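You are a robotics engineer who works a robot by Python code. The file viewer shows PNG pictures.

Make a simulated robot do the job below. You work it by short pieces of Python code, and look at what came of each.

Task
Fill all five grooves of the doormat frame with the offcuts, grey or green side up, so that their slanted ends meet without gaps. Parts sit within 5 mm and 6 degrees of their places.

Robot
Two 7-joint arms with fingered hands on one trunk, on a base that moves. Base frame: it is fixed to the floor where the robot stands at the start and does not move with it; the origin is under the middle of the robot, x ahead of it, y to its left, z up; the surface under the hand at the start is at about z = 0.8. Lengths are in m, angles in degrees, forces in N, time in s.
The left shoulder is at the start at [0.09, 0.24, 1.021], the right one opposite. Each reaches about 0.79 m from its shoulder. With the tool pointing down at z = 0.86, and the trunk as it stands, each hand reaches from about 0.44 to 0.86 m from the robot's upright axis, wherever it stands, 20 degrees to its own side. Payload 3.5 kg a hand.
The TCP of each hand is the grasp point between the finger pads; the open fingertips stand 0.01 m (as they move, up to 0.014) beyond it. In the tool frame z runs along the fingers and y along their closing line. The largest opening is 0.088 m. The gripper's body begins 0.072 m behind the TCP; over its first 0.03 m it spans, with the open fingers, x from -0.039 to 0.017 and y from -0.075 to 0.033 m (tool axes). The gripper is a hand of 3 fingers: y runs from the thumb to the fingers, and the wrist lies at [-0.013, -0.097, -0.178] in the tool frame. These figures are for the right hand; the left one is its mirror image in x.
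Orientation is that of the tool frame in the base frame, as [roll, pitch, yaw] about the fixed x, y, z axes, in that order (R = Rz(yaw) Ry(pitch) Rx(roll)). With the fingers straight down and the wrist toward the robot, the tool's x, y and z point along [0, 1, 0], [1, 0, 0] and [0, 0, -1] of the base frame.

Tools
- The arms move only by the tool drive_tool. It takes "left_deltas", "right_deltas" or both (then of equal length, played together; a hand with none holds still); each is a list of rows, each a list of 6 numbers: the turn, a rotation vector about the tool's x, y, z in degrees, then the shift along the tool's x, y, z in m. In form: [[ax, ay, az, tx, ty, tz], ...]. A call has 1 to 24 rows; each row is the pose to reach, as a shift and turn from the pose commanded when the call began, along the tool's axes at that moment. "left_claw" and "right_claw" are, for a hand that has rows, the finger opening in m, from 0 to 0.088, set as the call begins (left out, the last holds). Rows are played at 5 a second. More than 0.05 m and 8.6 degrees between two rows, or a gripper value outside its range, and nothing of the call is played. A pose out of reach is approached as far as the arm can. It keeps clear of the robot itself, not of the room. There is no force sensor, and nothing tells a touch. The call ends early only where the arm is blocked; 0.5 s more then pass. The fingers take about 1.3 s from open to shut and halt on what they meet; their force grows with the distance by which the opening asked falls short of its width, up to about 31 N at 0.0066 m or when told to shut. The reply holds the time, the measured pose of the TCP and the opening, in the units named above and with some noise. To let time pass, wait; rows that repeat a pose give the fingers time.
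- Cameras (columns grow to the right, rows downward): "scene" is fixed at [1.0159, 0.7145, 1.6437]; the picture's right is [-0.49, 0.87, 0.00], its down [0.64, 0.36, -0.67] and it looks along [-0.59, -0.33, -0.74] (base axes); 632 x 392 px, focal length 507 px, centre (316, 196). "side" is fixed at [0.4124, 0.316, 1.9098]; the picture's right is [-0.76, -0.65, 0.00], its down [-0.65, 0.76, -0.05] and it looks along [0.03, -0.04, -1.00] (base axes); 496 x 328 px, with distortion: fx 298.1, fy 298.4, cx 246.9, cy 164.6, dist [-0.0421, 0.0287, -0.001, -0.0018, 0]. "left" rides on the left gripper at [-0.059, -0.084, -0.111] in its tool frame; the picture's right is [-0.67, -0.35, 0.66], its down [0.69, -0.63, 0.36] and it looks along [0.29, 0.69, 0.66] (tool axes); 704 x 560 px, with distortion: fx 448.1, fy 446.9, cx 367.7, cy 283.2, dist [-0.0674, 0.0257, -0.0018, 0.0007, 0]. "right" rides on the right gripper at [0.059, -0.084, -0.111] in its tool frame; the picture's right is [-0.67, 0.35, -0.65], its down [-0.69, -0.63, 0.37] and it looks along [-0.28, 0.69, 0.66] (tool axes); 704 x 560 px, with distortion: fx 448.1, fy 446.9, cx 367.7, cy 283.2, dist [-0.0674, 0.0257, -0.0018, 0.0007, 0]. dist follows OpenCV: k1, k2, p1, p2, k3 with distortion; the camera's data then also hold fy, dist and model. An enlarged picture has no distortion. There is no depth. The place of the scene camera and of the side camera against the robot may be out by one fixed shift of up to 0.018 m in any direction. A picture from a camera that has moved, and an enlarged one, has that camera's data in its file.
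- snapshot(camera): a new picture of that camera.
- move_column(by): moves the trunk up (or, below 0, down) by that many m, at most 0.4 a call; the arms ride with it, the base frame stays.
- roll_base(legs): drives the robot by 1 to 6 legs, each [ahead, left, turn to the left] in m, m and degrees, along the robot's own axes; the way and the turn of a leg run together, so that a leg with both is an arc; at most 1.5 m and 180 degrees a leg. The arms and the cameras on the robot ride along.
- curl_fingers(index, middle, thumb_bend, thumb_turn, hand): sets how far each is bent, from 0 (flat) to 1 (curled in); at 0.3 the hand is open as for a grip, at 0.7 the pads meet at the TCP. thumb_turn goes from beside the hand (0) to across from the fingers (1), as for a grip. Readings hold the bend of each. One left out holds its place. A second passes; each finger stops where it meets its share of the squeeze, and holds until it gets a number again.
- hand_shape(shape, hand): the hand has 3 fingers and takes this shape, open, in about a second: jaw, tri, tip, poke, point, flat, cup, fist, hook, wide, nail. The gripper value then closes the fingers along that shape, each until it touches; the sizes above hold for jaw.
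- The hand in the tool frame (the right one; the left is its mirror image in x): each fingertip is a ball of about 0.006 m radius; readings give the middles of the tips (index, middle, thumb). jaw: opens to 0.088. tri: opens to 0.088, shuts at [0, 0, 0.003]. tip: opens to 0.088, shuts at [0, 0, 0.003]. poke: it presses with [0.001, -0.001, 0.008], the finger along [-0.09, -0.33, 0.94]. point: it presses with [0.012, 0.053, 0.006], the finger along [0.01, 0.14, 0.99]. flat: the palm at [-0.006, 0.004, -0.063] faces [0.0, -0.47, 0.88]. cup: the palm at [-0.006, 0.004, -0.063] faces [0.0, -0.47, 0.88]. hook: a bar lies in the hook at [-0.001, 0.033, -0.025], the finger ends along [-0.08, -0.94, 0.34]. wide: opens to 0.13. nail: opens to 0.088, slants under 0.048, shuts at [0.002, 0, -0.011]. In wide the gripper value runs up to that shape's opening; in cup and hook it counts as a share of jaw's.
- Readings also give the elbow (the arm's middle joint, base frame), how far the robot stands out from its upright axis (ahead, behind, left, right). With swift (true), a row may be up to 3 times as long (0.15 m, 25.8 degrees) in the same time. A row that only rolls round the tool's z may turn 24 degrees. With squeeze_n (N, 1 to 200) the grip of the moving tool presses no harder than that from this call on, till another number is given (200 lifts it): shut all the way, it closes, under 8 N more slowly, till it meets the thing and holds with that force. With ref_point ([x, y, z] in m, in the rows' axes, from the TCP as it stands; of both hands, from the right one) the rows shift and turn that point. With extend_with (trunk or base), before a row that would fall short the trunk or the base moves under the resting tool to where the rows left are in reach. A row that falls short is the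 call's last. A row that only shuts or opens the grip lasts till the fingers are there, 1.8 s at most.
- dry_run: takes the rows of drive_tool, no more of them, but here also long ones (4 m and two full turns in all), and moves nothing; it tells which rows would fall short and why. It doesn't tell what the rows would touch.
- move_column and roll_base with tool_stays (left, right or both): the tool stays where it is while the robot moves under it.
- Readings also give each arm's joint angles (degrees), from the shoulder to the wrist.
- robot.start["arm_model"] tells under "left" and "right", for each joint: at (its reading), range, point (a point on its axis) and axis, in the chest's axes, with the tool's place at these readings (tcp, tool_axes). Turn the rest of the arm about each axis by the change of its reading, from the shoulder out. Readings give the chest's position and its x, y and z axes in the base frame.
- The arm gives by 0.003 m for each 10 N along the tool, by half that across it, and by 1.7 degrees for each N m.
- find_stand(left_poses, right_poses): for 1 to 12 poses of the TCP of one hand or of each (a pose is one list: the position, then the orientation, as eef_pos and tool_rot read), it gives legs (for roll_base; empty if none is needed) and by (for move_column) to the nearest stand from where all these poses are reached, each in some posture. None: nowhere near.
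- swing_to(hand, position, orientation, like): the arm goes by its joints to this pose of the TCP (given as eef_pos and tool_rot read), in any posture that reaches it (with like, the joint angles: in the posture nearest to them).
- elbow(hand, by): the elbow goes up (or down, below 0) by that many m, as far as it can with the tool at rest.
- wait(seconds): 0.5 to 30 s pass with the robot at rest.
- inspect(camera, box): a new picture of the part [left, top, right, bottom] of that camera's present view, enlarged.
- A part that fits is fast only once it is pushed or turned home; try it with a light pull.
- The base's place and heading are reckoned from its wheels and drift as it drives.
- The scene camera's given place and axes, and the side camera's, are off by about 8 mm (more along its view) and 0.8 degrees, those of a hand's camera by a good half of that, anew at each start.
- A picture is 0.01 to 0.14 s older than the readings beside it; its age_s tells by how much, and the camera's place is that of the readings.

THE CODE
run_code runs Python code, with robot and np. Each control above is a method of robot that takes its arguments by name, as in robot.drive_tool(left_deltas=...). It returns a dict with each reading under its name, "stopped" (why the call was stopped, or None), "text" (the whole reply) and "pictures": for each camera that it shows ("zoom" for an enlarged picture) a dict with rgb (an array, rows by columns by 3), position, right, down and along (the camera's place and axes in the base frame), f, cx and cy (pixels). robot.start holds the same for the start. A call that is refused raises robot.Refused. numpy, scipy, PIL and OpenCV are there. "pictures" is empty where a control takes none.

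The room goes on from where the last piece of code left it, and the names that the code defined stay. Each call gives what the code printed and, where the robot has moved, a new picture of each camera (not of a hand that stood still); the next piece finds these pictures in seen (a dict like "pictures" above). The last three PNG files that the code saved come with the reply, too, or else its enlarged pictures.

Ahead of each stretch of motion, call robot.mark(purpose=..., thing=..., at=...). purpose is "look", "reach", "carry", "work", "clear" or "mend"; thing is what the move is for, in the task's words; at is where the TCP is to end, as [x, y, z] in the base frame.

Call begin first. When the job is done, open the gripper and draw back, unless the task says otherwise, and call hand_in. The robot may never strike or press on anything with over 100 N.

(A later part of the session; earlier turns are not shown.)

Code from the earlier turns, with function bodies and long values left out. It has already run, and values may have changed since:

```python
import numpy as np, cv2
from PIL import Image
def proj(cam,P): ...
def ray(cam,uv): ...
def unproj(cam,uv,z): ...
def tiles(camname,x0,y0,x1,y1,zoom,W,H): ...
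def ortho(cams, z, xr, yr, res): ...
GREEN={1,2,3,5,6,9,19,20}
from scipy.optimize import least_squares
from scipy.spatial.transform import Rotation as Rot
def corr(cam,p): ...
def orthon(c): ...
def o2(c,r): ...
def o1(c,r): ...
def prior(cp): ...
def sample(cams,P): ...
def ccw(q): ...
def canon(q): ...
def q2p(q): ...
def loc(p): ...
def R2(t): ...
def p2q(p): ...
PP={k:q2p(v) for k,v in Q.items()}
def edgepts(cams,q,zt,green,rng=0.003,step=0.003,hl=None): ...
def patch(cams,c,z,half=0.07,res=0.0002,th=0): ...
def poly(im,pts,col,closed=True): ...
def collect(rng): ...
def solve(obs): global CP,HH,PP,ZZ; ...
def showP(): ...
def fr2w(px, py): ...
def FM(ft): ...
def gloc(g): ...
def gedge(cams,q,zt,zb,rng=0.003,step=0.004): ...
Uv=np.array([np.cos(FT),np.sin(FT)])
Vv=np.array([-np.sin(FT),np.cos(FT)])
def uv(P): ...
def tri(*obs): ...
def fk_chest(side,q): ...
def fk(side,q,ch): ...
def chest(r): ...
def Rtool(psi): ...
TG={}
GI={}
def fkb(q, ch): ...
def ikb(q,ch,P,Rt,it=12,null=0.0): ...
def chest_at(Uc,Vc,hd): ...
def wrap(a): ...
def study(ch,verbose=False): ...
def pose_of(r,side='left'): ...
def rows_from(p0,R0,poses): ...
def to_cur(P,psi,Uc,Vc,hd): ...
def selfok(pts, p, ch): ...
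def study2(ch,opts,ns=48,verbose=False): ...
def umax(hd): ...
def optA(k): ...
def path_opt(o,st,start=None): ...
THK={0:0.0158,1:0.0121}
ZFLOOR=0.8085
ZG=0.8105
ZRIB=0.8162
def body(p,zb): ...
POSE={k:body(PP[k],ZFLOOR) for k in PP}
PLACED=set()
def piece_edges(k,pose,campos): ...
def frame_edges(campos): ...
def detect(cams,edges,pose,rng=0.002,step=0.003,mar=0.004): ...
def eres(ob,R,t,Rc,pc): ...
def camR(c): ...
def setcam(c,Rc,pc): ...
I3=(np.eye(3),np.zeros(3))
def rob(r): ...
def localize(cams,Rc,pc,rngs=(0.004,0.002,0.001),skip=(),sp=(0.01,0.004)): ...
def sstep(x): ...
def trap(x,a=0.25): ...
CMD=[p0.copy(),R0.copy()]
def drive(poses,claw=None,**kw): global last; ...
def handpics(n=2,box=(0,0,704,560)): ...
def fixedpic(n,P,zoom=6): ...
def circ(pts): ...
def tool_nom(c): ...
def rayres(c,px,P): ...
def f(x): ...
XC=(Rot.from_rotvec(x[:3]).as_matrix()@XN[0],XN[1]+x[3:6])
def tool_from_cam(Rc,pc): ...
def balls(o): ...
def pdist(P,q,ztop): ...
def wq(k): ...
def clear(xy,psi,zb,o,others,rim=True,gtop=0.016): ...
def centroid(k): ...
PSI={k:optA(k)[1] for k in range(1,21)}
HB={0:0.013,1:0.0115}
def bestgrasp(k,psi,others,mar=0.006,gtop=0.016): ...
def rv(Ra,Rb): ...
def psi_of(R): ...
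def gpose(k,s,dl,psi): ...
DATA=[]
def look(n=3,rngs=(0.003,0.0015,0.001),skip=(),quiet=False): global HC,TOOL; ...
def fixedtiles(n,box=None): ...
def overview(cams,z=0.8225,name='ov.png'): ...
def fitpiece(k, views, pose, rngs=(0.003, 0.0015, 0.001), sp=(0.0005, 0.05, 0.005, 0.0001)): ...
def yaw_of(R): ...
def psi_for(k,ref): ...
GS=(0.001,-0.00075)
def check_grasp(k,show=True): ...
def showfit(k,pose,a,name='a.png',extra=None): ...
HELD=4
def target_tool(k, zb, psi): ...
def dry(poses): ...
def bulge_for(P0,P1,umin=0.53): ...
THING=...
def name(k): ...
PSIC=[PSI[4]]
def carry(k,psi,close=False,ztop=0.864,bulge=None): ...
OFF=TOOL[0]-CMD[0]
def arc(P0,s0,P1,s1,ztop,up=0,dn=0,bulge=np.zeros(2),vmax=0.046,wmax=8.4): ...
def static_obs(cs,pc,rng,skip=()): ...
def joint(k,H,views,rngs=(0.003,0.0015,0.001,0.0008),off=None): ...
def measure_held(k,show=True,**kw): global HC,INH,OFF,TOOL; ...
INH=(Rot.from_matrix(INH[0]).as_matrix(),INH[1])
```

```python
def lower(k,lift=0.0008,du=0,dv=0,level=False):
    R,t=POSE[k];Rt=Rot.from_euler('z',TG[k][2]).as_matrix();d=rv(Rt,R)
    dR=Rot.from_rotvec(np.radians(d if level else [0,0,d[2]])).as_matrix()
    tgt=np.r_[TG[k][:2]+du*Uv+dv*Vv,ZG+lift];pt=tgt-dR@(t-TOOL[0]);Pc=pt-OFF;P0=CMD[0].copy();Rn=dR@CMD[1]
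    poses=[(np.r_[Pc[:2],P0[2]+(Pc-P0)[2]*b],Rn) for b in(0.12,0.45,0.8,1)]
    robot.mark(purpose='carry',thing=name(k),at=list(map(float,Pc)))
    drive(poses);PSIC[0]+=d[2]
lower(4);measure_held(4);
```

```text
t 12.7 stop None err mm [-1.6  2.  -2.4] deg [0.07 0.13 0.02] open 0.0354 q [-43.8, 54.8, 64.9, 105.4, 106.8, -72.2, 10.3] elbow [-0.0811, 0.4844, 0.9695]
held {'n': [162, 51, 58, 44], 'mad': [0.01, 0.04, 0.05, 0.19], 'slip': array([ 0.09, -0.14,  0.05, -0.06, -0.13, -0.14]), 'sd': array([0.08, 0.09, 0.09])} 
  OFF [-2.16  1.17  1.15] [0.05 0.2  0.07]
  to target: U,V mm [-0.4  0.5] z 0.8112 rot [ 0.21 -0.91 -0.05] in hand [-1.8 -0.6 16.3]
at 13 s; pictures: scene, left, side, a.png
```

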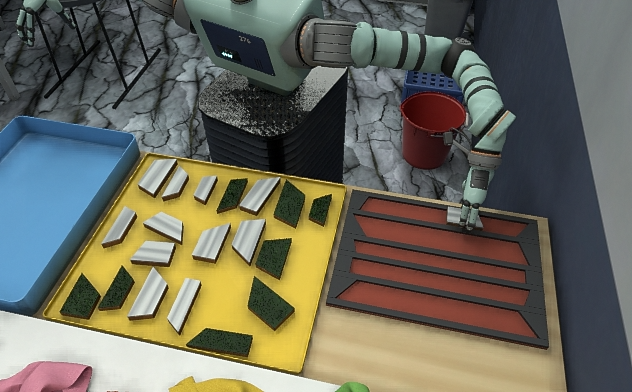

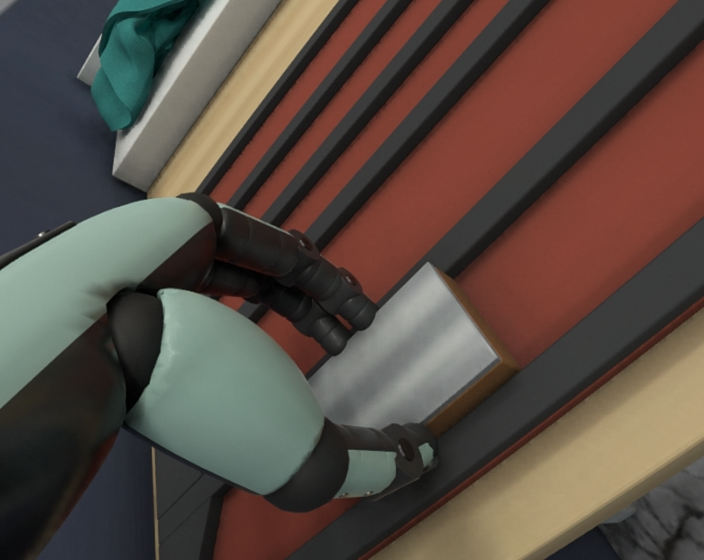

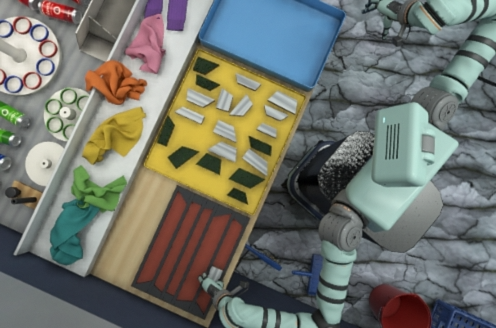

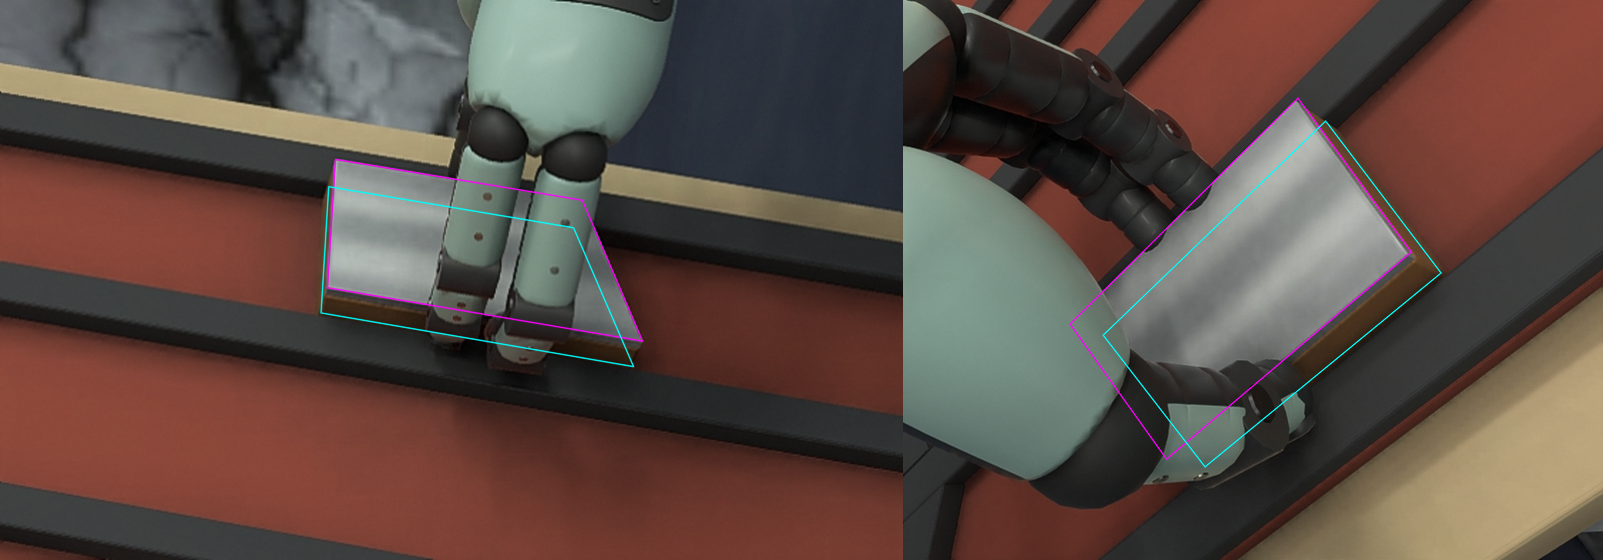

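```python
def release(k,extra=0.004,rise=0.03,shift=0.0):
    global HELD
    P0=CMD[0].copy();R=CMD[1];y=R[:,1]*shift
    poses=[(P0,R)]+[(P0+y+np.array([0,0,rise*b]),R) for b in(0.25,0.7,1)]
    robot.mark(purpose='clear',thing=name(k),at=list(map(float,poses[-1][0])))
    drive(poses,PP[k][3]+extra);HELD=None;PLACED.add(k)
    POSE[k]=(Rot.from_euler('z',yaw_of(POSE[k][0]),degrees=True).as_matrix(),np.r_[POSE[k][1][:2],ZG])
def check_placed(k,show=True):
    global HC,TOOL,OFF
    a=fixedpic('scene',POSE[k][1]);b=fixedpic('side',POSE[k][1])
    pose,info=fitpiece(k,[[a],[b]],POSE[k],sp=(0.03,0.03,0.003,0.002));POSE[k]=pose
    Rt=Rot.from_euler('z',TG[k][2]).as_matrix()
    print('placed',k,info['n'],info['mad'],'off U,V mm',np.round(uv(pose[1]-np.r_[TG[k][:2],0])*1e3,2),'z-floor',round((pose[1][2]-ZG)*1e3,2),'rot',np.round(rv(pose[0],Rt),2),'sd',info['sd'])
    if abs(pose[1][2]-ZG)<0.0008 and np.abs(rv(pose[0],Rt)[:2]).max()<1.5:
        POSE[k],_=fitpiece(k,[[a],[b]],(Rot.from_euler('z',yaw_of(pose[0]),degrees=True).as_matrix(),np.r_[pose[1][:2],ZG]),(0.001,))
        print('   flat fit',np.round(uv(POSE[k][1]-np.r_[TG[k][:2],0])*1e3,2),round(rv(POSE[k][0],Rt)[2],2))
    if show:
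        im=cv2.resize(a['rgb'],None,fx=1.5,fy=1.5,interpolation=cv2.INTER_CUBIC);top=np.c_[loc(PP[k]),np.full(4,THK[int(k in GREEN)])]@POSE[k][0].T+POSE[k][1]
        poly(im,(proj(a,top)+0.5)*1.5-0.5,(255,0,255));Image.fromarray(im).save('p.png')
def refresh(k):
    a=fixedpic('scene',POSE[k][1]);b=fixedpic('side',POSE[k][1]);pose,info=fitpiece(k,[[a],[b]],POSE[k])
    ok=sum(info['n'])>60 and np.abs(info['d'][3:5]).max()<2.5
    print('tray',k,info['n'],info['mad'],info['d'][2:5],'ok' if ok else 'CHECK')
    if ok: POSE[k]=pose
    return ok
release(4);check_placed(4);refresh(6)
```

```text
t 14.6 stop None err mm [-0.2  0.6 -1.9] deg [0.07 0.13 0.02] open 0.0458 q [-46.7, 56.8, 69.6, 105.3, 110.8, -74.6, 12.1] elbow [-0.0801, 0.4861, 0.9898]
placed 4 [80, 69] [0.01, 0.17] off U,V mm [ 0.26 -0.16] z-floor 0.17 rot [-0.19  0.26  0.16] sd [0.25 0.24 0.2  0.1  0.1  0.11]
   flat fit [ 0.27 -0.08] 0.02
tray 6 [148, 78] [0.01, 0.09] [-0.03  0.01 -0.  ] ok
at 15 s; pictures: scene, left, side, p.png
```

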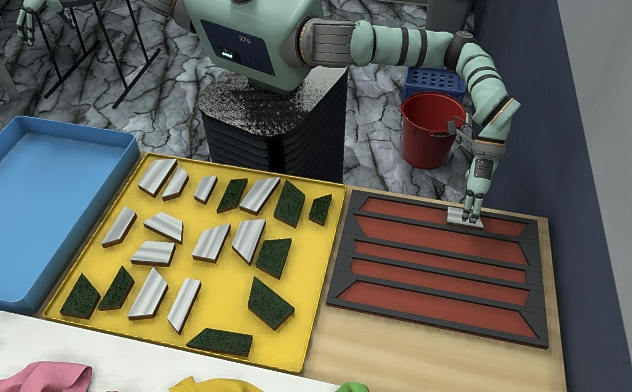

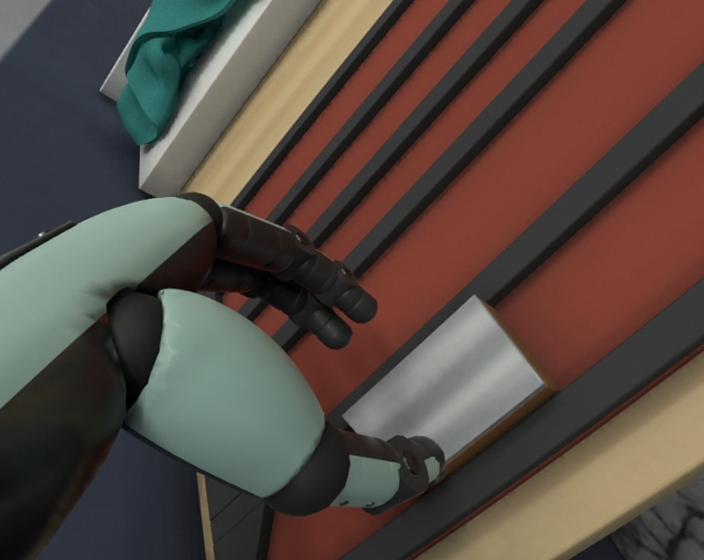

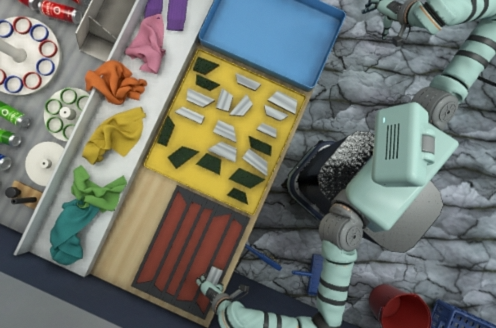

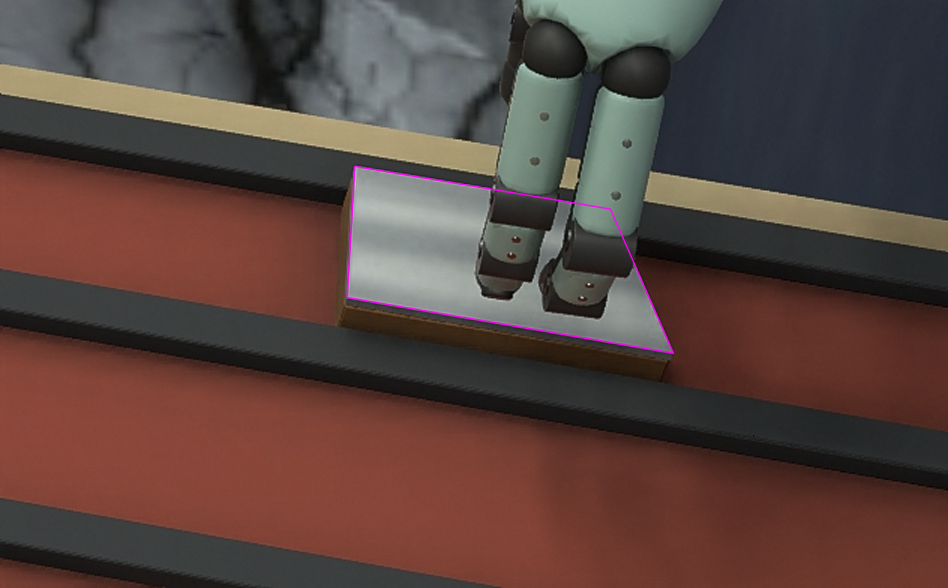

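```python
def off_at(P,psi):
    w=np.array([1/(0.03**2+np.sum((d[0][:2]-P[:2])**2)+(0.002*wrap(psi_of(d[1])-psi))**2)**1.5 for d in DATA]);return (w[:,None]*np.array([d[4]-d[0] for d in DATA])).sum(0)/w.sum()
def intray(k): return [j for j in POSE if j!=k and j not in PLACED]
def reach(k,hover=True,mar=0.006,gs=None,ztop=0.862,bulge=None):
    global OFF,GS
    PSI[k]=psi_for(k,PSI[k])
    if gs is None:
        s,dl,c=bestgrasp(k,PSI[k],intray(k),mar);print('grasp s %.1f dl %.1f clear %.1f %.1f'%(s*1e3,dl*1e3,c[0]*1e3,c[1]*1e3));gs=(s,dl)
    GS=gs;G=gpose(k,GS[0],GS[1]+0.0005,PSI[k]);off=off_at(G,PSI[k]);Pc=G-off+np.array([0,0,0.02 if hover else 0]);P0=CMD[0].copy()
    Ps,ss=arc(P0,PSIC[0],Pc,PSI[k],max(ztop,P0[2]),up=0,dn=0.5 if hover else 3,bulge=bulge_for(P0,Pc) if bulge is None else bulge)
    poses=[(p,Rtool(s)) for p,s in zip(Ps,ss)];ok,t=dry(poses[:24]);print(len(poses),t)
    if not ok: return False
    robot.mark(purpose='reach',thing=name(k),at=list(map(float,G-off)))
    drive(poses,PP[k][3]+mar);PSIC[0]=PSI[k];OFF=off;return True
def look(n=3,rngs=(0.003,0.0015,0.001),skip=()):
    global HC,TOOL,OFF
    H,_=handpics(n);pn,Rn=tool_nom(H[0]);Rc=Rn@XC[0];pc=CMD[0]+OFF+Rn@XC[1]
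    Rc,pc,info=localize(H,Rc,pc,rngs,skip,sp=(0.005,0.003));HC=[setcam(c,Rc,pc) for c in H];TOOL=tool_from_cam(Rc,pc);OFF=TOOL[0]-CMD[0]
    DATA.append((CMD[0].copy(),CMD[1].copy(),pn,Rn,*TOOL,info))
    print('loc',info,'OFF',np.round(OFF*1e3,2),np.round(rv(TOOL[1],CMD[1]),2))
def descend(k):
    G=gpose(k,GS[0],GS[1]+0.0005,PSI[k]);Pc=G-OFF;P0=CMD[0].copy();ps=psi_for(k,PSI[k])-rv(TOOL[1],CMD[1])[2]
    robot.mark(purpose='reach',thing=name(k),at=list(map(float,Pc)))
    drive([(np.r_[Pc[:2],P0[2]+(Pc-P0)[2]*b],Rtool(ps)) for b in(0.2,0.7,1)]);PSIC[0]=ps
k=6
if reach(k):
    look();pose,info=check_grasp(k)
    if sum(info['n'])>60 and np.abs(info['d'][3:5]).max()<2:
        POSE[k]=pose;descend(k);look();pose,info=check_grasp(k)
```

```text
grasp s -1.1 dl 0.0 clear 4.5 3.0
14 every row is in reach
t 17.8 stop None err mm [ 0.5  1.4 -2.8] deg [ 0.28 -0.23  0.14] open 0.0594 q [-14.9, 103.2, 25.5, 122.2, 142.4, -59.3, -36.8] elbow [0.1395, 0.5304, 1.0804]
loc {'n': 456, 'mad': 0.09, 'd': array([ 0.17,  0.06, -0.04,  2.33,  1.32, -0.35]), 'sd': array([0.13, 0.09, 0.17])} OFF [-2.08  3.07  0.26] [ 0.1  -0.    0.15]
piece 6 {'n': [130, 37, 112], 'mad': [0.07, 0.1, 0.03], 'd': array([-0.  ,  0.  , -0.02, -0.03,  0.05, -0.07]), 'sd': array([0.03, 0.03, 0.08, 0.07, 0.08, 0.08])}
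  piece in tool mm [-1.5  0.4 34. ] yaw off -0.16
t 18.8 stop None err mm [-0.3  1.3 -2.2] deg [ 0.1   0.03 -0.3 ] open 0.0594 q [-14.8, 105.1, 20.6, 122.6, 141.9, -53.9, -41.8] elbow [0.1441, 0.5317, 1.0856]
loc {'n': 423, 'mad': 0.073, 'd': array([ 0.03,  0.  , -0.07, -0.46,  0.44, -0.17]), 'sd': array([0.13, 0.09, 0.16])} OFF [-2.61  3.47  0.06] [ 0.05  0.07 -0.19]
piece 6 {'n': [106, 40, 103], 'mad': [0.07, 0.09, 0.02], 'd': array([-0.  ,  0.  ,  0.  , -0.03, -0.  , -0.05]), 'sd': array([0.03, 0.03, 0.09, 0.07, 0.08, 0.08])}
  piece in tool mm [ 1.5  0.  14.5] yaw off 0.34
at 19 s; pictures: scene, left, side, a.png
```

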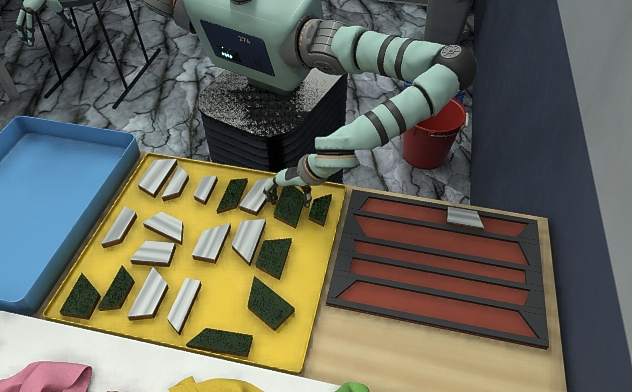

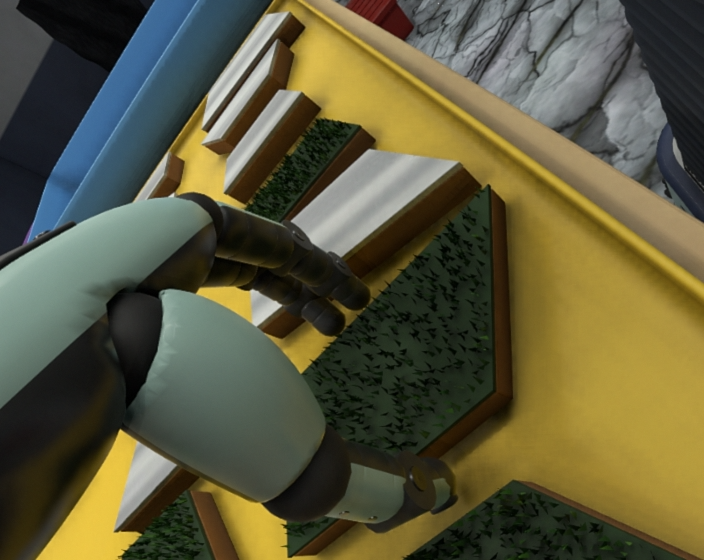

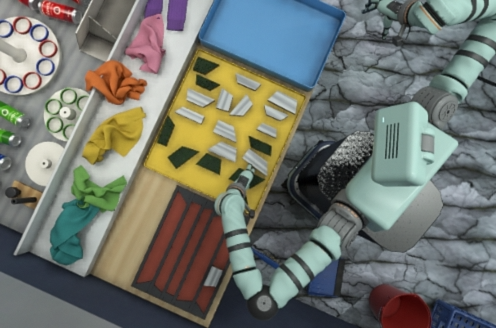

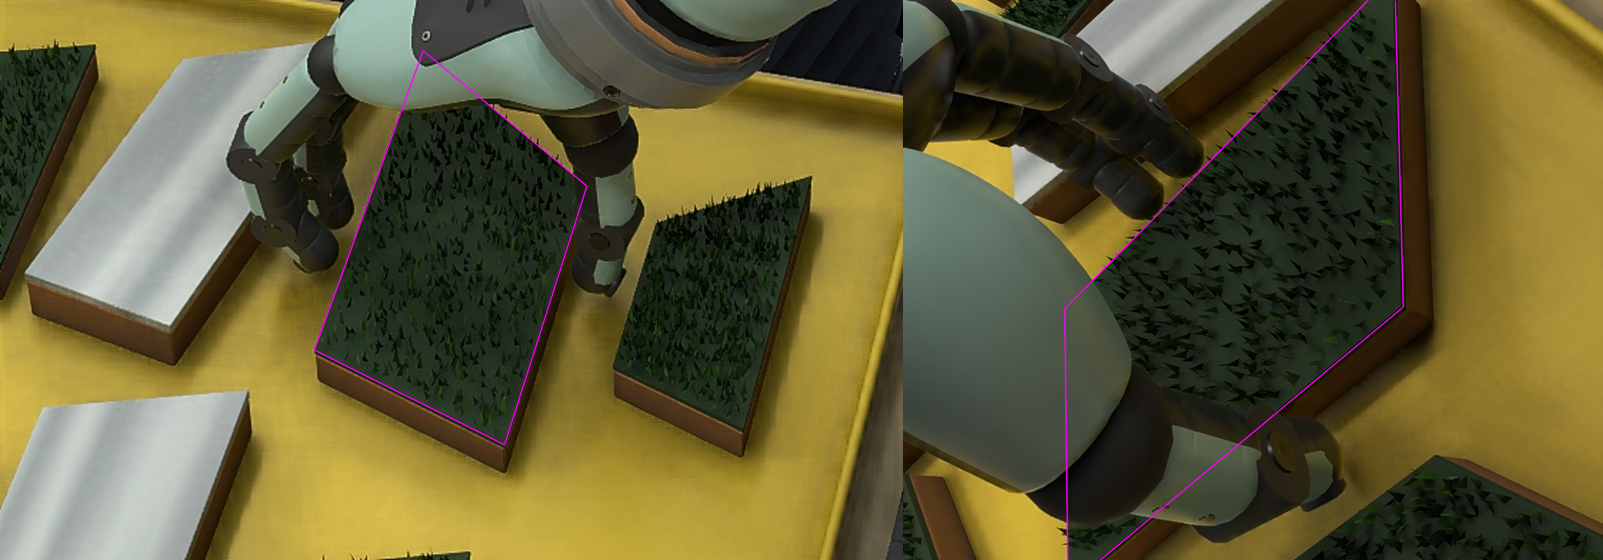

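```python
def close(k,n=12,show=True):
    global HELD,INH
    robot.mark(purpose='reach',thing=name(k),at=list(map(float,CMD[0])))
    r=drive([(CMD[0].copy(),CMD[1])],0.0,squeeze_n=n);print(r['left_fingertips']);HELD=k
    R=TOOL[1].T@POSE[k][0];t=TOOL[1].T@(POSE[k][1]-TOOL[0]);t[1]=-0.0006
    a=np.arctan2(R[1,0],R[0,0]);a=(a+np.pi/2)%np.pi-np.pi/2;INH=(Rot.from_euler('z',-a).as_matrix()@R,t)
    measure_held(k,show)
    return abs(r['left_opening']-PP[k][3]+0.005)<0.004
POSE[6]=pose;print(close(6))
```

```text
t 19.7 stop None err mm [-0.2  1.4 -2. ] deg [ 0.1   0.03 -0.3 ] open 0.0507 q [-14.8, 105.1, 20.6, 122.6, 141.8, -53.9, -41.8] elbow [0.1441, 0.5317, 1.0856]
[[-0.0047, 0.0312, 0.0032], [0.0086, 0.0319, 0.0033], [-0.0002, -0.0301, 0.0026]]
held {'n': [339, 94, 85, 35], 'mad': [0.08, 0.03, 0.07, 0.1], 'slip': array([-0.41, -0.04, -0.27, -0.02,  0.51,  0.42]), 'sd': array([0.14, 0.13, 0.16])} 
  OFF [-2.76  3.59  0.33] [ 0.07  0.   -0.14]
  to target: U,V mm [ 22.88 364.83] z 0.8082 rot [ 0.19  0.42 90.06] in hand [ 1.5 -0.1 14.9]
True
at 20 s; pictures: scene, left, side, a.png
```

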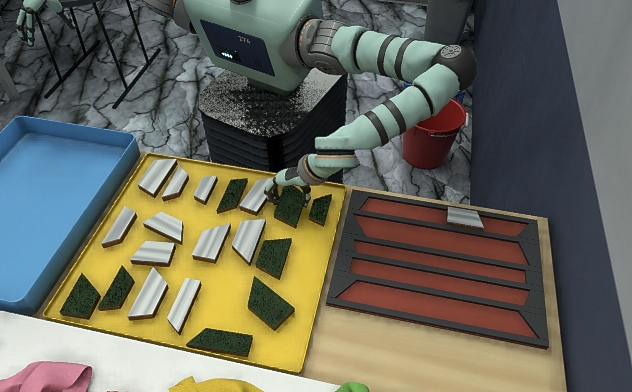

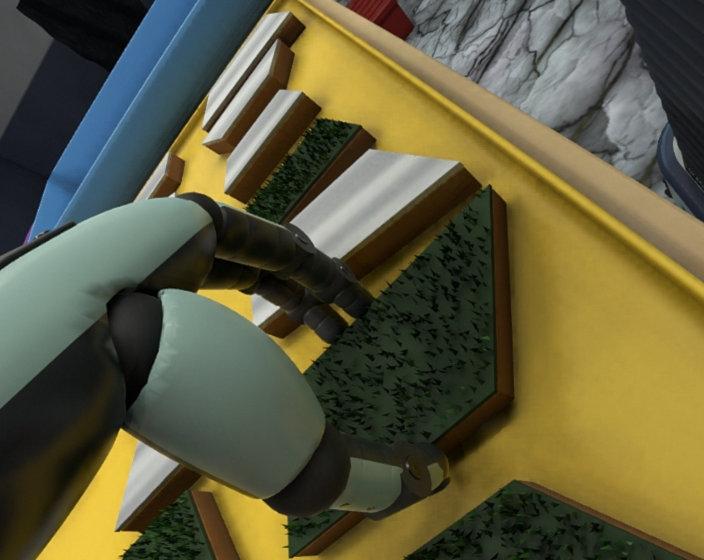

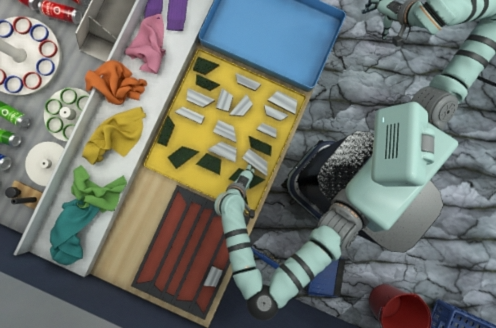

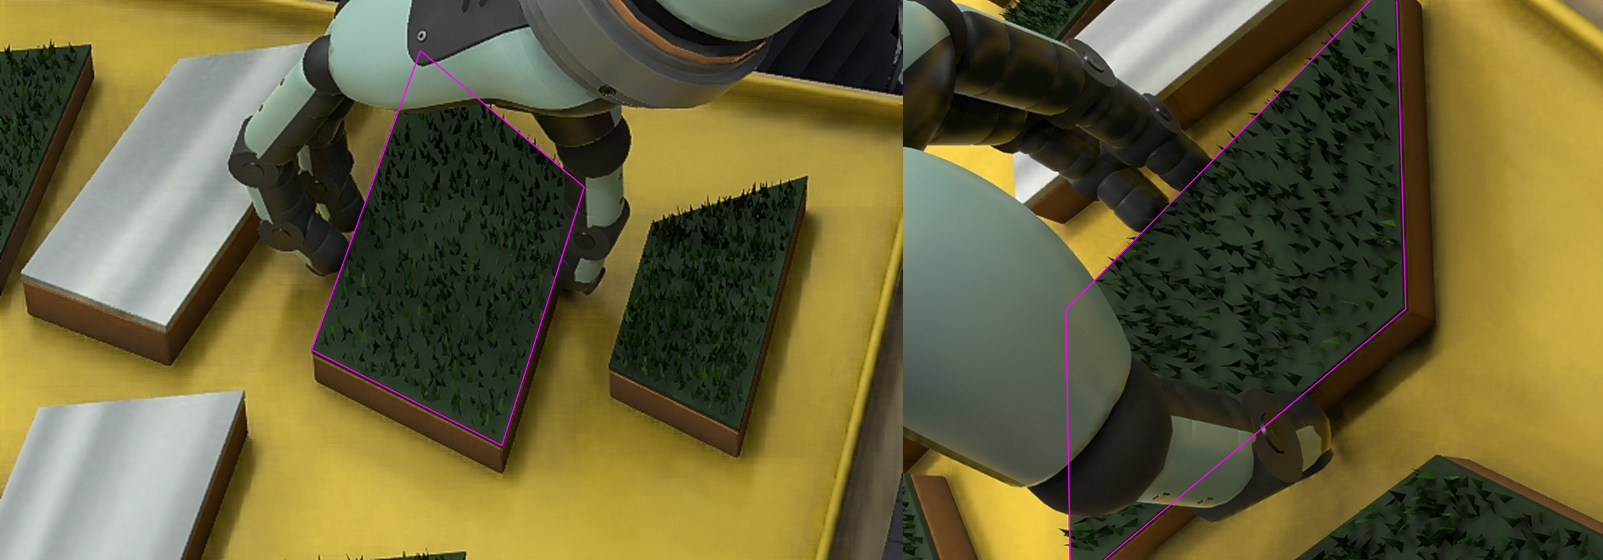

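```python
def carry(k,psi,close=False,ztop=0.864,bulge=None,zh=0.829):
    global OFF
    P,ps=target_tool(k,zh,psi);off=off_at(P,ps);Pc=P-off;P0=CMD[0].copy()
    Ps,ss=arc(P0,PSIC[0],Pc,ps,ztop-OFF[2],up=1.5,dn=0.5,bulge=bulge_for(P0,Pc) if bulge is None else bulge)
    poses=[(p,Rtool(s)) for p,s in zip(Ps,ss)];ok,t=dry(poses[:24]);print(len(poses),t)
    if not ok: return False
    robot.mark(purpose='carry',thing=name(k),at=list(map(float,Pc)))
    drive(poses);PSIC[0]=ps;OFF=off;return True
if carry(6,17): measure_held(6)
```

```text
16 every row is in reach
t 23.4 stop None err mm [ 0.8  1.7 -2. ] deg [-0.04 -0.22  0.18] open 0.0482 q [-39.4, 65.8, 60.4, 98.3, 106.0, -70.1, 14.1] elbow [-0.0337, 0.5148, 0.9907]
held {'n': [169, 99, 97, 30], 'mad': [0.03, 0.08, 0.1, 0.1], 'slip': array([0.22, 0.02, 0.23, 0.41, 0.48, 0.55]), 'sd': array([0.14, 0.1 , 0.13])} 
  OFF [-3.18  0.96  1.25] [-0.1  -0.21  0.26]
  to target: U,V mm [ 0.11 -0.04] z 0.8284 rot [-0.    0.46 -0.03] in hand [ 1.9  0.4 15.4]
at 23 s; pictures: scene, left, side, a.png
```

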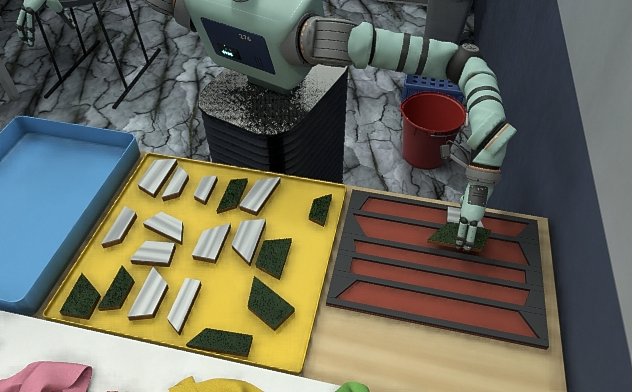

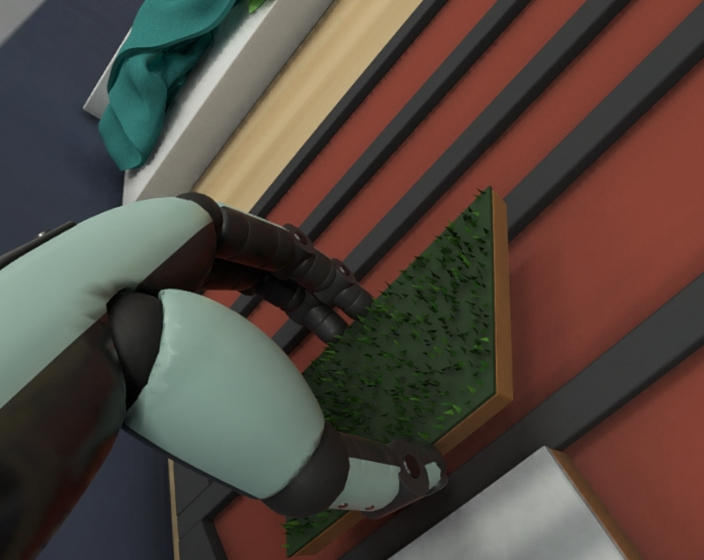

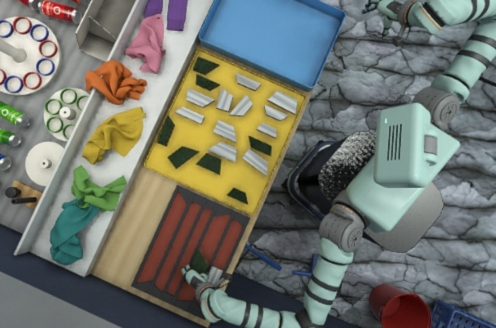

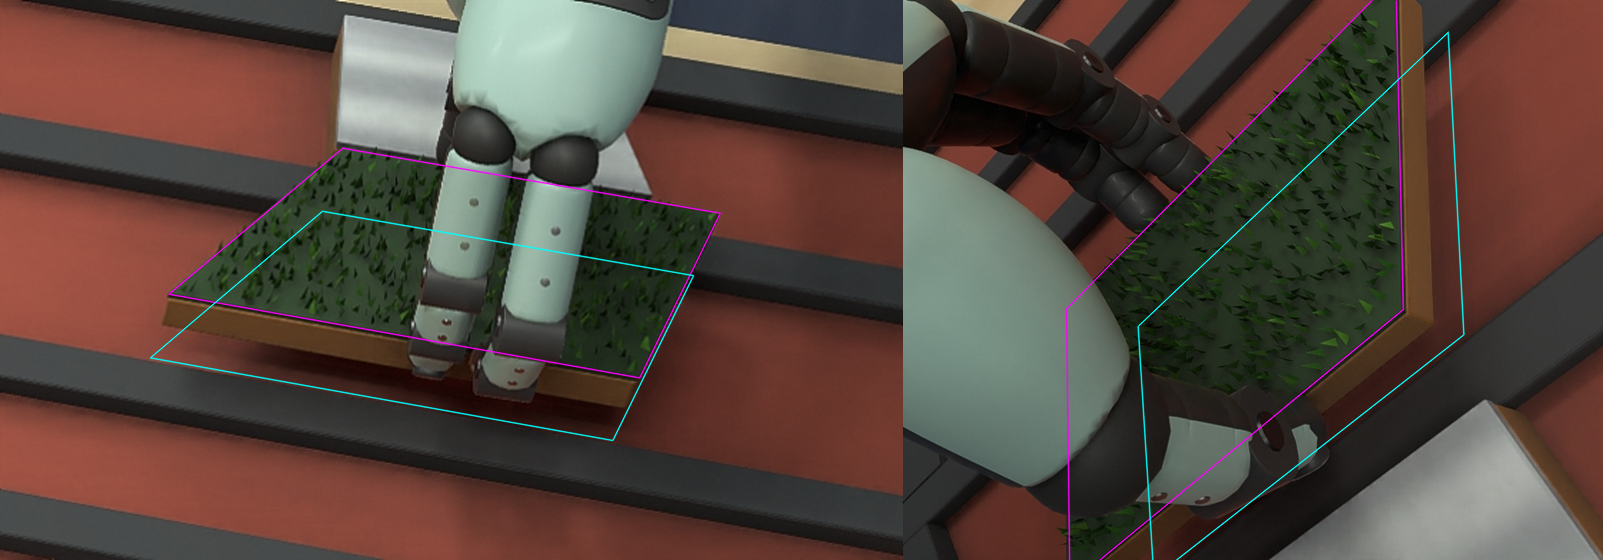

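```python
def seated(k,lift):
    R,t=POSE[k];Rt=Rot.from_euler('z',TG[k][2]).as_matrix()
    return abs(t[2]-ZG-lift)<0.0013 and np.abs(uv(t-np.r_[TG[k][:2],0])).max()<0.0012 and np.abs(rv(R,Rt)).max()<1.8
def place(k,lift=0.001,extra=0.004,shift=0.0,**kw):
    lower(k,lift,**kw);measure_held(k)
    if not seated(k,lift): print('NOT SEATED');return False
    release(k,extra,shift=shift);check_placed(k);return True
place(6,0.0016,0.003,0.0005);check_placed(4,False)
for k in(9,8): refresh(k)
for k,o in((9,[8,10]),(8,[9])):
    for s in(-0.02,-0.015,-0.01,-0.005,0,0.005,0.01,0.015,0.02):
        print(k,s,np.round(np.array(clear((POSE[k][1]+POSE[k][0]@np.array([s,0,0]))[:2],PSI[k],ZFLOOR+HB[int(k in GREEN)],PP[k][3]+0.005,o))*1e3,1))
```

```text
t 24.6 stop None err mm [-0.   2.5 -0.5] deg [-0.04 -0.22  0.21] open 0.0482 q [-38.0, 65.1, 57.6, 98.2, 104.1, -68.2, 13.2] elbow [-0.0332, 0.5132, 0.9794]
held {'n': [164, 89, 92, 0], 'mad': [0.04, 0.06, 0.08, 9], 'slip': array([-0.33,  0.96,  0.01,  0.33,  0.08,  0.11]), 'sd': array([0.15, 0.1 , 0.13])} 
  OFF [-2.44  0.96  1.89] [-0.04 -0.17  0.31]
  to target: U,V mm [-0.78 -0.13] z 0.8126 rot [-1.08  0.45 -0.05] in hand [ 2.2  0.5 15.5]
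t 26.4 stop None err mm [ 0.5  0.7 -2.1] deg [-0.04 -0.22  0.21] open 0.0575 q [-40.5, 66.7, 62.5, 98.4, 107.4, -71.4, 15.0] elbow [-0.0346, 0.5138, 0.9975]
placed 6 [115] [0.0] off U,V mm [ 0.8  -0.37] z-floor 0.27 rot [-0.03  0.42 -0.16] sd [0.48 0.45 0.35 1.23 0.11 1.37]
   flat fit [ 0.82 -0.39] -0.1
placed 4 [62, 52] [0.02, 0.18] off U,V mm [ 0.01 -0.2 ] z-floor 0.07 rot [-0.3   0.17  0.22] sd [0.3  0.27 0.27 0.13 0.12 0.15]
   flat fit [ 0.06 -0.1 ] -0.05
tray 9 [113, 62] [0.08, 0.2] [ 0.04  0.12 -0.02] ok
tray 8 [133, 134] [0.03, 0.09] [ 0.   -0.02 -0.12] ok
9 -0.02 [6.3 0.4]
9 -0.015 [ 6.3 -0.3]
9 -0.01 [ 6.3 -1. ]
9 -0.005 [ 6.3 -2. ]
9 0 [ 6.3 -3. ]
9 0.005 [ 6.3 -4.1]
9 0.01 [ 6.3 -5.1]
9 0.015 [ 6.3 -6.2]
9 0.02 [ 6.3 -6.9]
8 -0.02 [-4.8 30. ]
8 -0.015 [-3.8 30. ]
8 -0.01 [-3.1 30. ]
8 -0.005 [-2.8 30. ]
8 0 [-2.3 30. ]
8 0.005 [-1.5 30. ]
8 0.01 [-0.7 30. ]
8 0.015 [ 0.2 30. ]
8 0.02 [ 0.8 30. ]
at 26 s; pictures: scene, left, side, a.png, p.png
```

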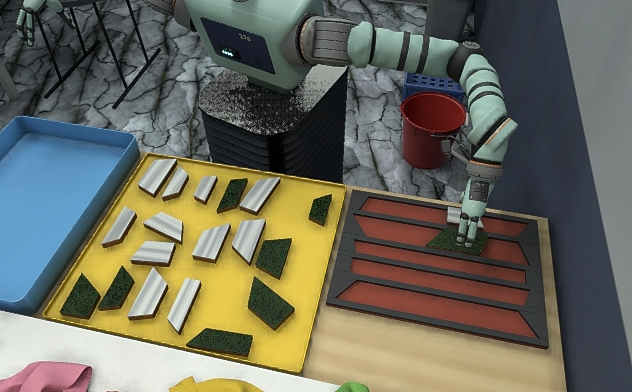

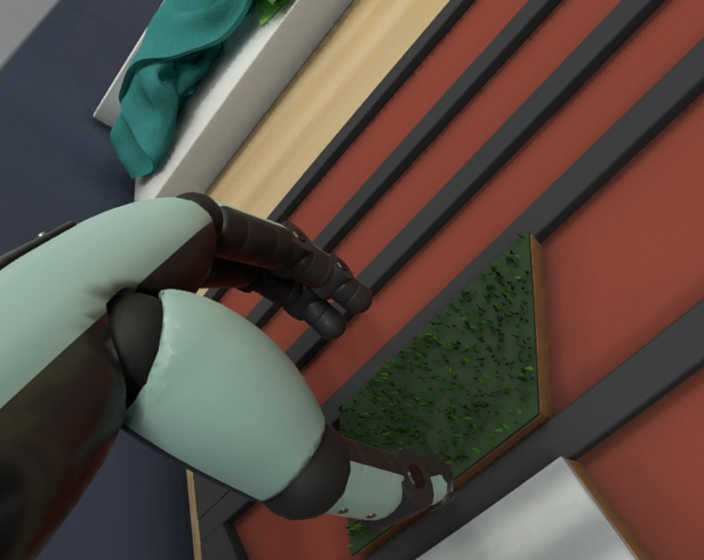

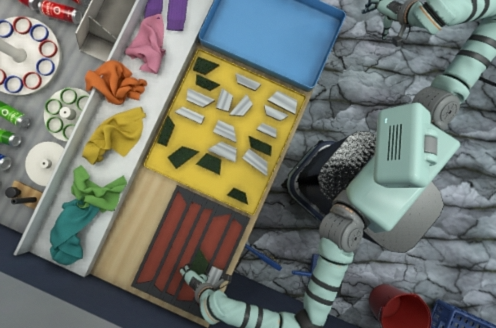

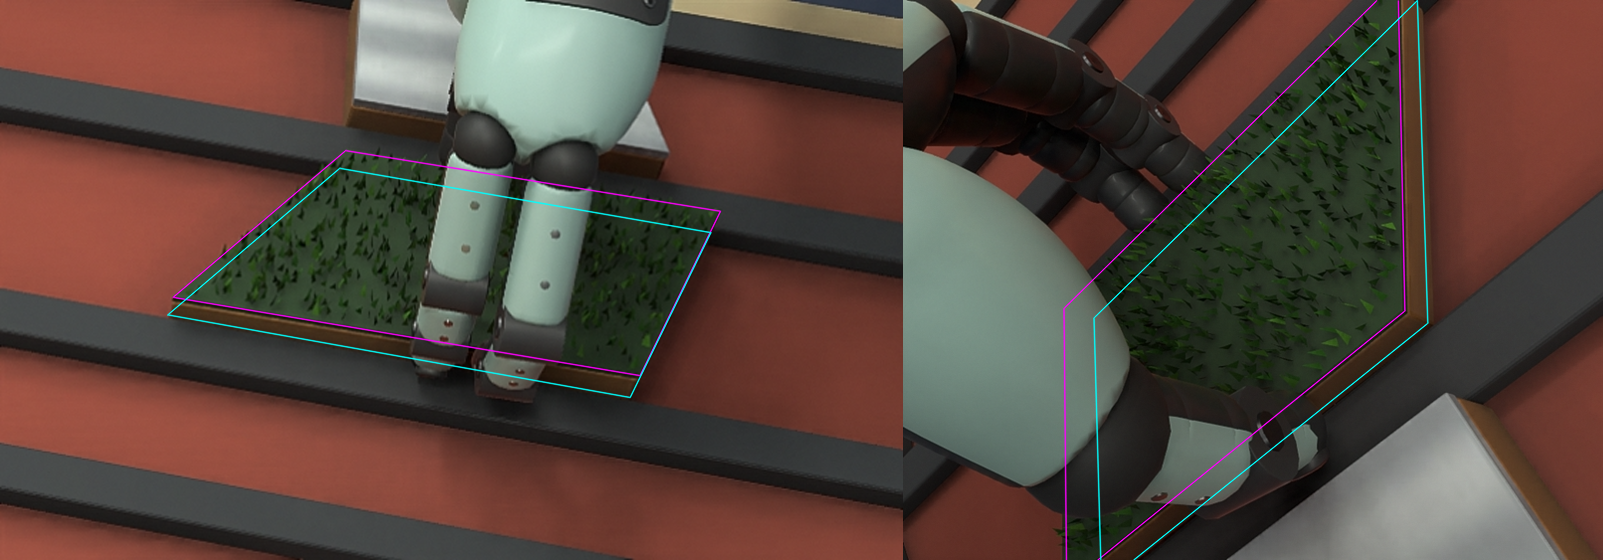

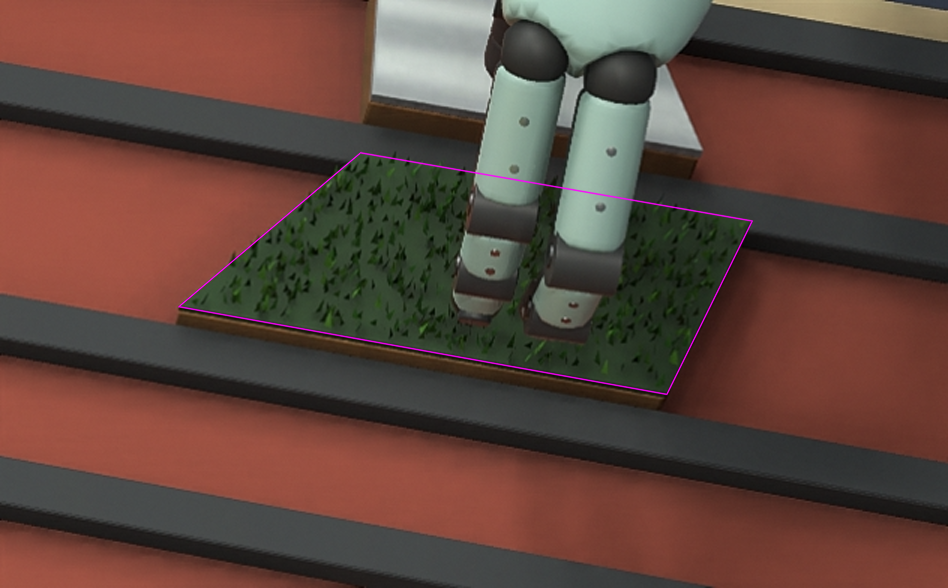

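```python
def showclear(k,gs,mar):
    G=gpose(k,*gs,PSI[k]);print('clear',np.round(np.array(clear(G[:2],PSI[k],G[2]-0.003,PP[k][3]+mar,intray(k)))*1e3,1),np.round(np.array(clear(G[:2],PSI[k],G[2]-0.003,PP[k][3]+mar,intray(k),gtop=0.012))*1e3,1))
def pick(k,show=True,**kw):
    if not refresh(k): return False
    if not reach(k,**kw): return False
    look();pose,info=check_grasp(k,show)
    if not(sum(info['n'])>60 and np.abs(info['d'][3:5]).max()<2): print('MOVED?');return False
    POSE[k]=pose
    if kw.get('hover',True):
        descend(k);look();pose,info=check_grasp(k,show)
        if not(sum(info['n'])>60 and np.abs(info['d'][3:5]).max()<2): print('MOVED?');return False
        POSE[k]=pose
    l=TOOL[1].T@(pose[1]-TOOL[0])
    if abs(l[2]-HB[int(k in GREEN)]-0.003)>0.0015: print('HEIGHT?');return False
    return close(k,show=show)
k=8;showclear(8,(0.010,-0.003),0.009)
if pick(8,gs=(0.010,-0.003),mar=0.009) and carry(8,17): measure_held(8)
```

```text
clear [ 0.6 30. ] [ 3.2 30. ]
tray 8 [133, 134] [0.01, 0.09] [0.   0.02 0.03] ok
16 every row is in reach
t 30.0 stop None err mm [ 0.2  1.8 -2.8] deg [ 0.3   0.02 -0.34] open 0.0507 q [-29.7, 124.9, 34.8, 122.4, 157.3, -44.8, -56.8] elbow [0.2073, 0.4851, 1.1565]
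loc {'n': 317, 'mad': 0.06, 'd': array([ 0.22, -0.01,  0.06, -0.45, -0.56,  0.44]), 'sd': array([0.12, 0.08, 0.19])} OFF [-2.95  3.19  0.43] [ 0.22  0.11 -0.17]
piece 8 {'n': [100, 76, 88], 'mad': [0.02, 0.09, 0.03], 'd': array([-0.  ,  0.  ,  0.03,  0.02,  0.02,  0.02]), 'sd': array([0.03, 0.03, 0.05, 0.05, 0.04, 0.07])}
  piece in tool mm [10.5  2.5 35.8] yaw off 0.2
t 31.0 stop None err mm [ 0.4  1.5 -2.7] deg [ 0.29  0.13 -0.04] open 0.0507 q [-34.7, 125.7, 36.8, 122.2, 155.7, -41.5, -58.8] elbow [0.2154, 0.485, 1.1487]
loc {'n': 234, 'mad': 0.043, 'd': array([ 0.1 ,  0.07, -0.03,  0.06, -0.18,  0.69]), 'sd': array([0.15, 0.09, 0.19])} OFF [-3.05  3.16  0.9 ] [0.19 0.28 0.08]
piece 8 {'n': [97, 72, 81], 'mad': [0.06, 0.09, 0.04], 'd': array([-0.  , -0.  , -0.02,  0.01,  0.  ,  0.02]), 'sd': array([0.03, 0.03, 0.05, 0.05, 0.04, 0.07])}
  piece in tool mm [10.2  2.6 16.1] yaw off -0.27
t 32.1 stop None err mm [ 0.7  1.3 -3.4] deg [ 0.3   0.03 -0.04] open 0.0378 q [-34.8, 125.7, 36.8, 122.3, 155.6, -41.3, -58.9] elbow [0.2157, 0.4859, 1.1465]
[[-0.0046, 0.024, 0.0037], [0.0087, 0.025, 0.0027], [0.0001, -0.0263, 0.0028]]
held {'n': [171, 83, 91, 72], 'mad': [0.05, 0.03, 0.06, 0.1], 'slip': array([-0.28, -0.13, -0.11,  0.02, -0.17, -0.71]), 'sd': array([0.1 , 0.09, 0.14])} 
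  OFF [-3.02  3.04  0.06] [0.16 0.19 0.03]
  to target: U,V mm [-31.53 356.62] z 0.8087 rot [  0.24   0.28 101.72] in hand [10.2 -0.8 15.4]
18 every row is in reach
t 36.3 stop None err mm [-1.4  1.2 -2.9] deg [ 0.19  0.06 -0.09] open 0.0365 q [-47.0, 54.6, 66.5, 125.7, 99.0, -73.2, 31.9] elbow [-0.0877, 0.4811, 0.979]
held {'n': [210, 74, 77, 72], 'mad': [0.03, 0.02, 0.01, 0.11], 'slip': array([-0.04, -0.77,  0.16, -0.41,  0.07, -0.14]), 'sd': array([0.07, 0.08, 0.08])} 
  OFF [-2.83  0.43  1.04] [0.18 0.08 0.07]
  to target: U,V mm [0.32 1.21] z 0.8289 rot [0.28 0.61 0.09] in hand [ 9.8 -0.7 15.3]
at 36 s; pictures: scene, left, side, a.png
```

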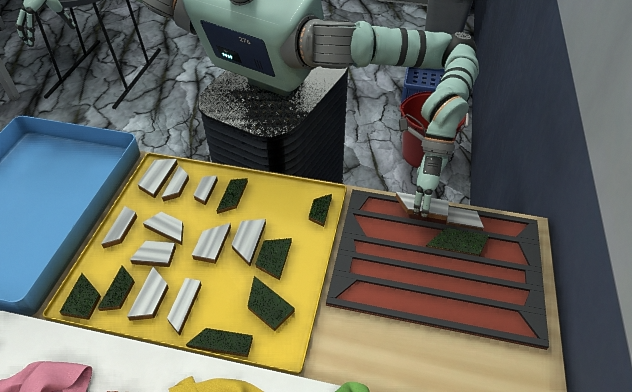

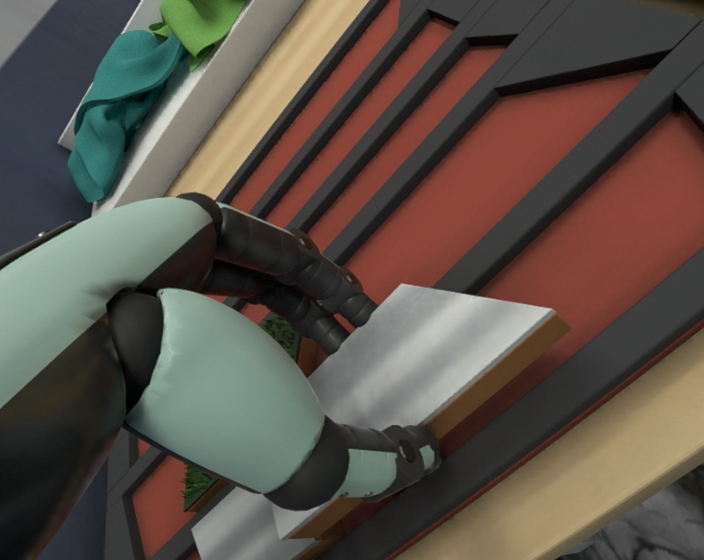

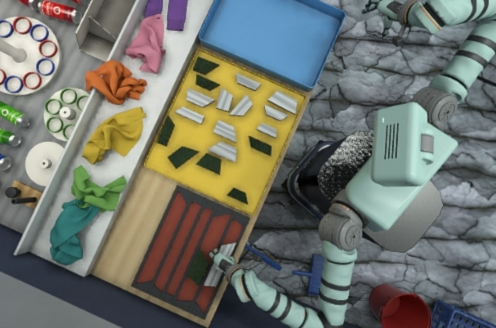

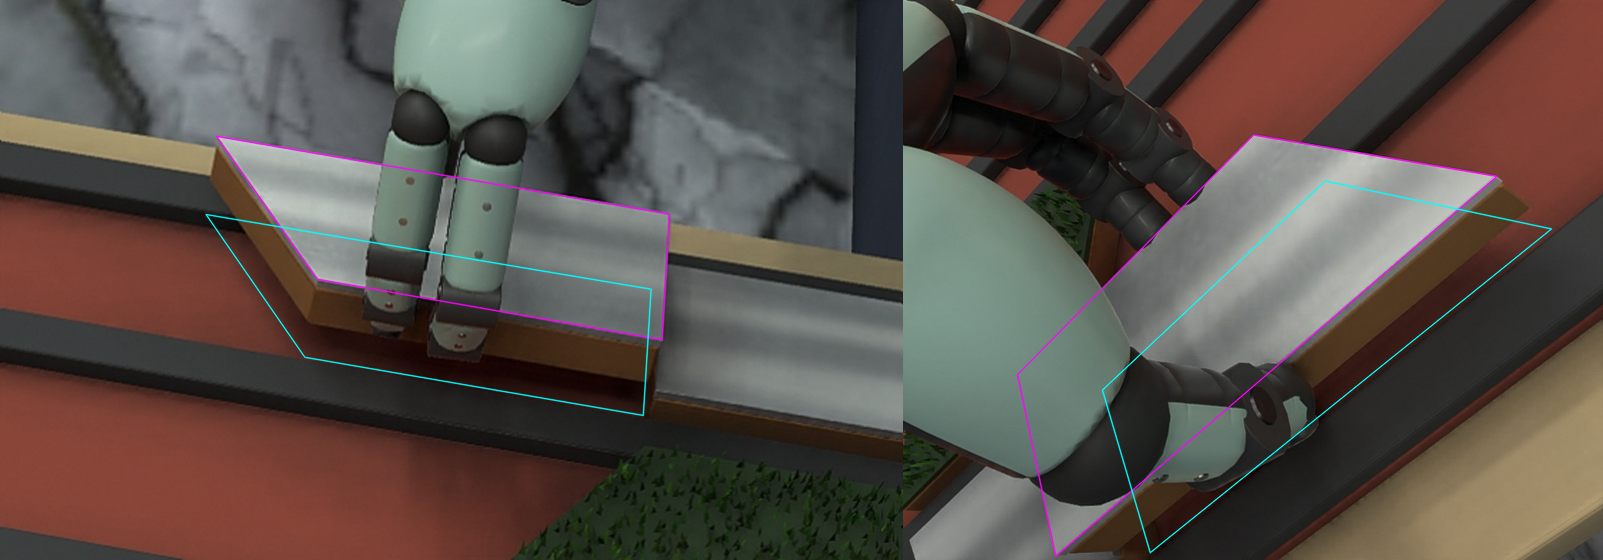

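```python
place(8,0.0012,0.004,du=-0.0005,dv=0.0001)
```

```text
t 37.4 stop None err mm [-0.3 -0.  -2.5] deg [ 0.16  0.15 -0.18] open 0.0365 q [-45.6, 53.4, 63.3, 125.4, 96.2, -71.7, 30.6] elbow [-0.0851, 0.4794, 0.9717]
held {'n': [190, 74, 101, 66], 'mad': [0.03, 0.03, 0.07, 0.2], 'slip': array([ 0.09, -0.22,  0.1 , -0.07, -0.01,  0.06]), 'sd': array([0.07, 0.08, 0.07])} 
  OFF [-3.01  0.67  1.49] [0.17 0.08 0.03]
  to target: U,V mm [ 0.6 -0.3] z 0.8121 rot [0.52 0.6  0.14] in hand [ 9.7 -0.7 15.3]
t 39.3 stop None err mm [-0.4  1.5 -1.2] deg [ 0.16  0.15 -0.18] open 0.0451 q [-48.6, 55.6, 69.3, 125.3, 101.6, -74.0, 32.0] elbow [-0.0873, 0.4823, 0.9895]
placed 8 [120, 80] [0.02, 0.1] off U,V mm [-0.76  0.27] z-floor 0.1 rot [ 0.09  0.25 -0.19] sd [0.17 0.16 0.13 0.1  0.08 0.12]
   flat fit [-0.78  0.23] -0.08
at 39 s; pictures: scene, left, side, a.png, p.png
```

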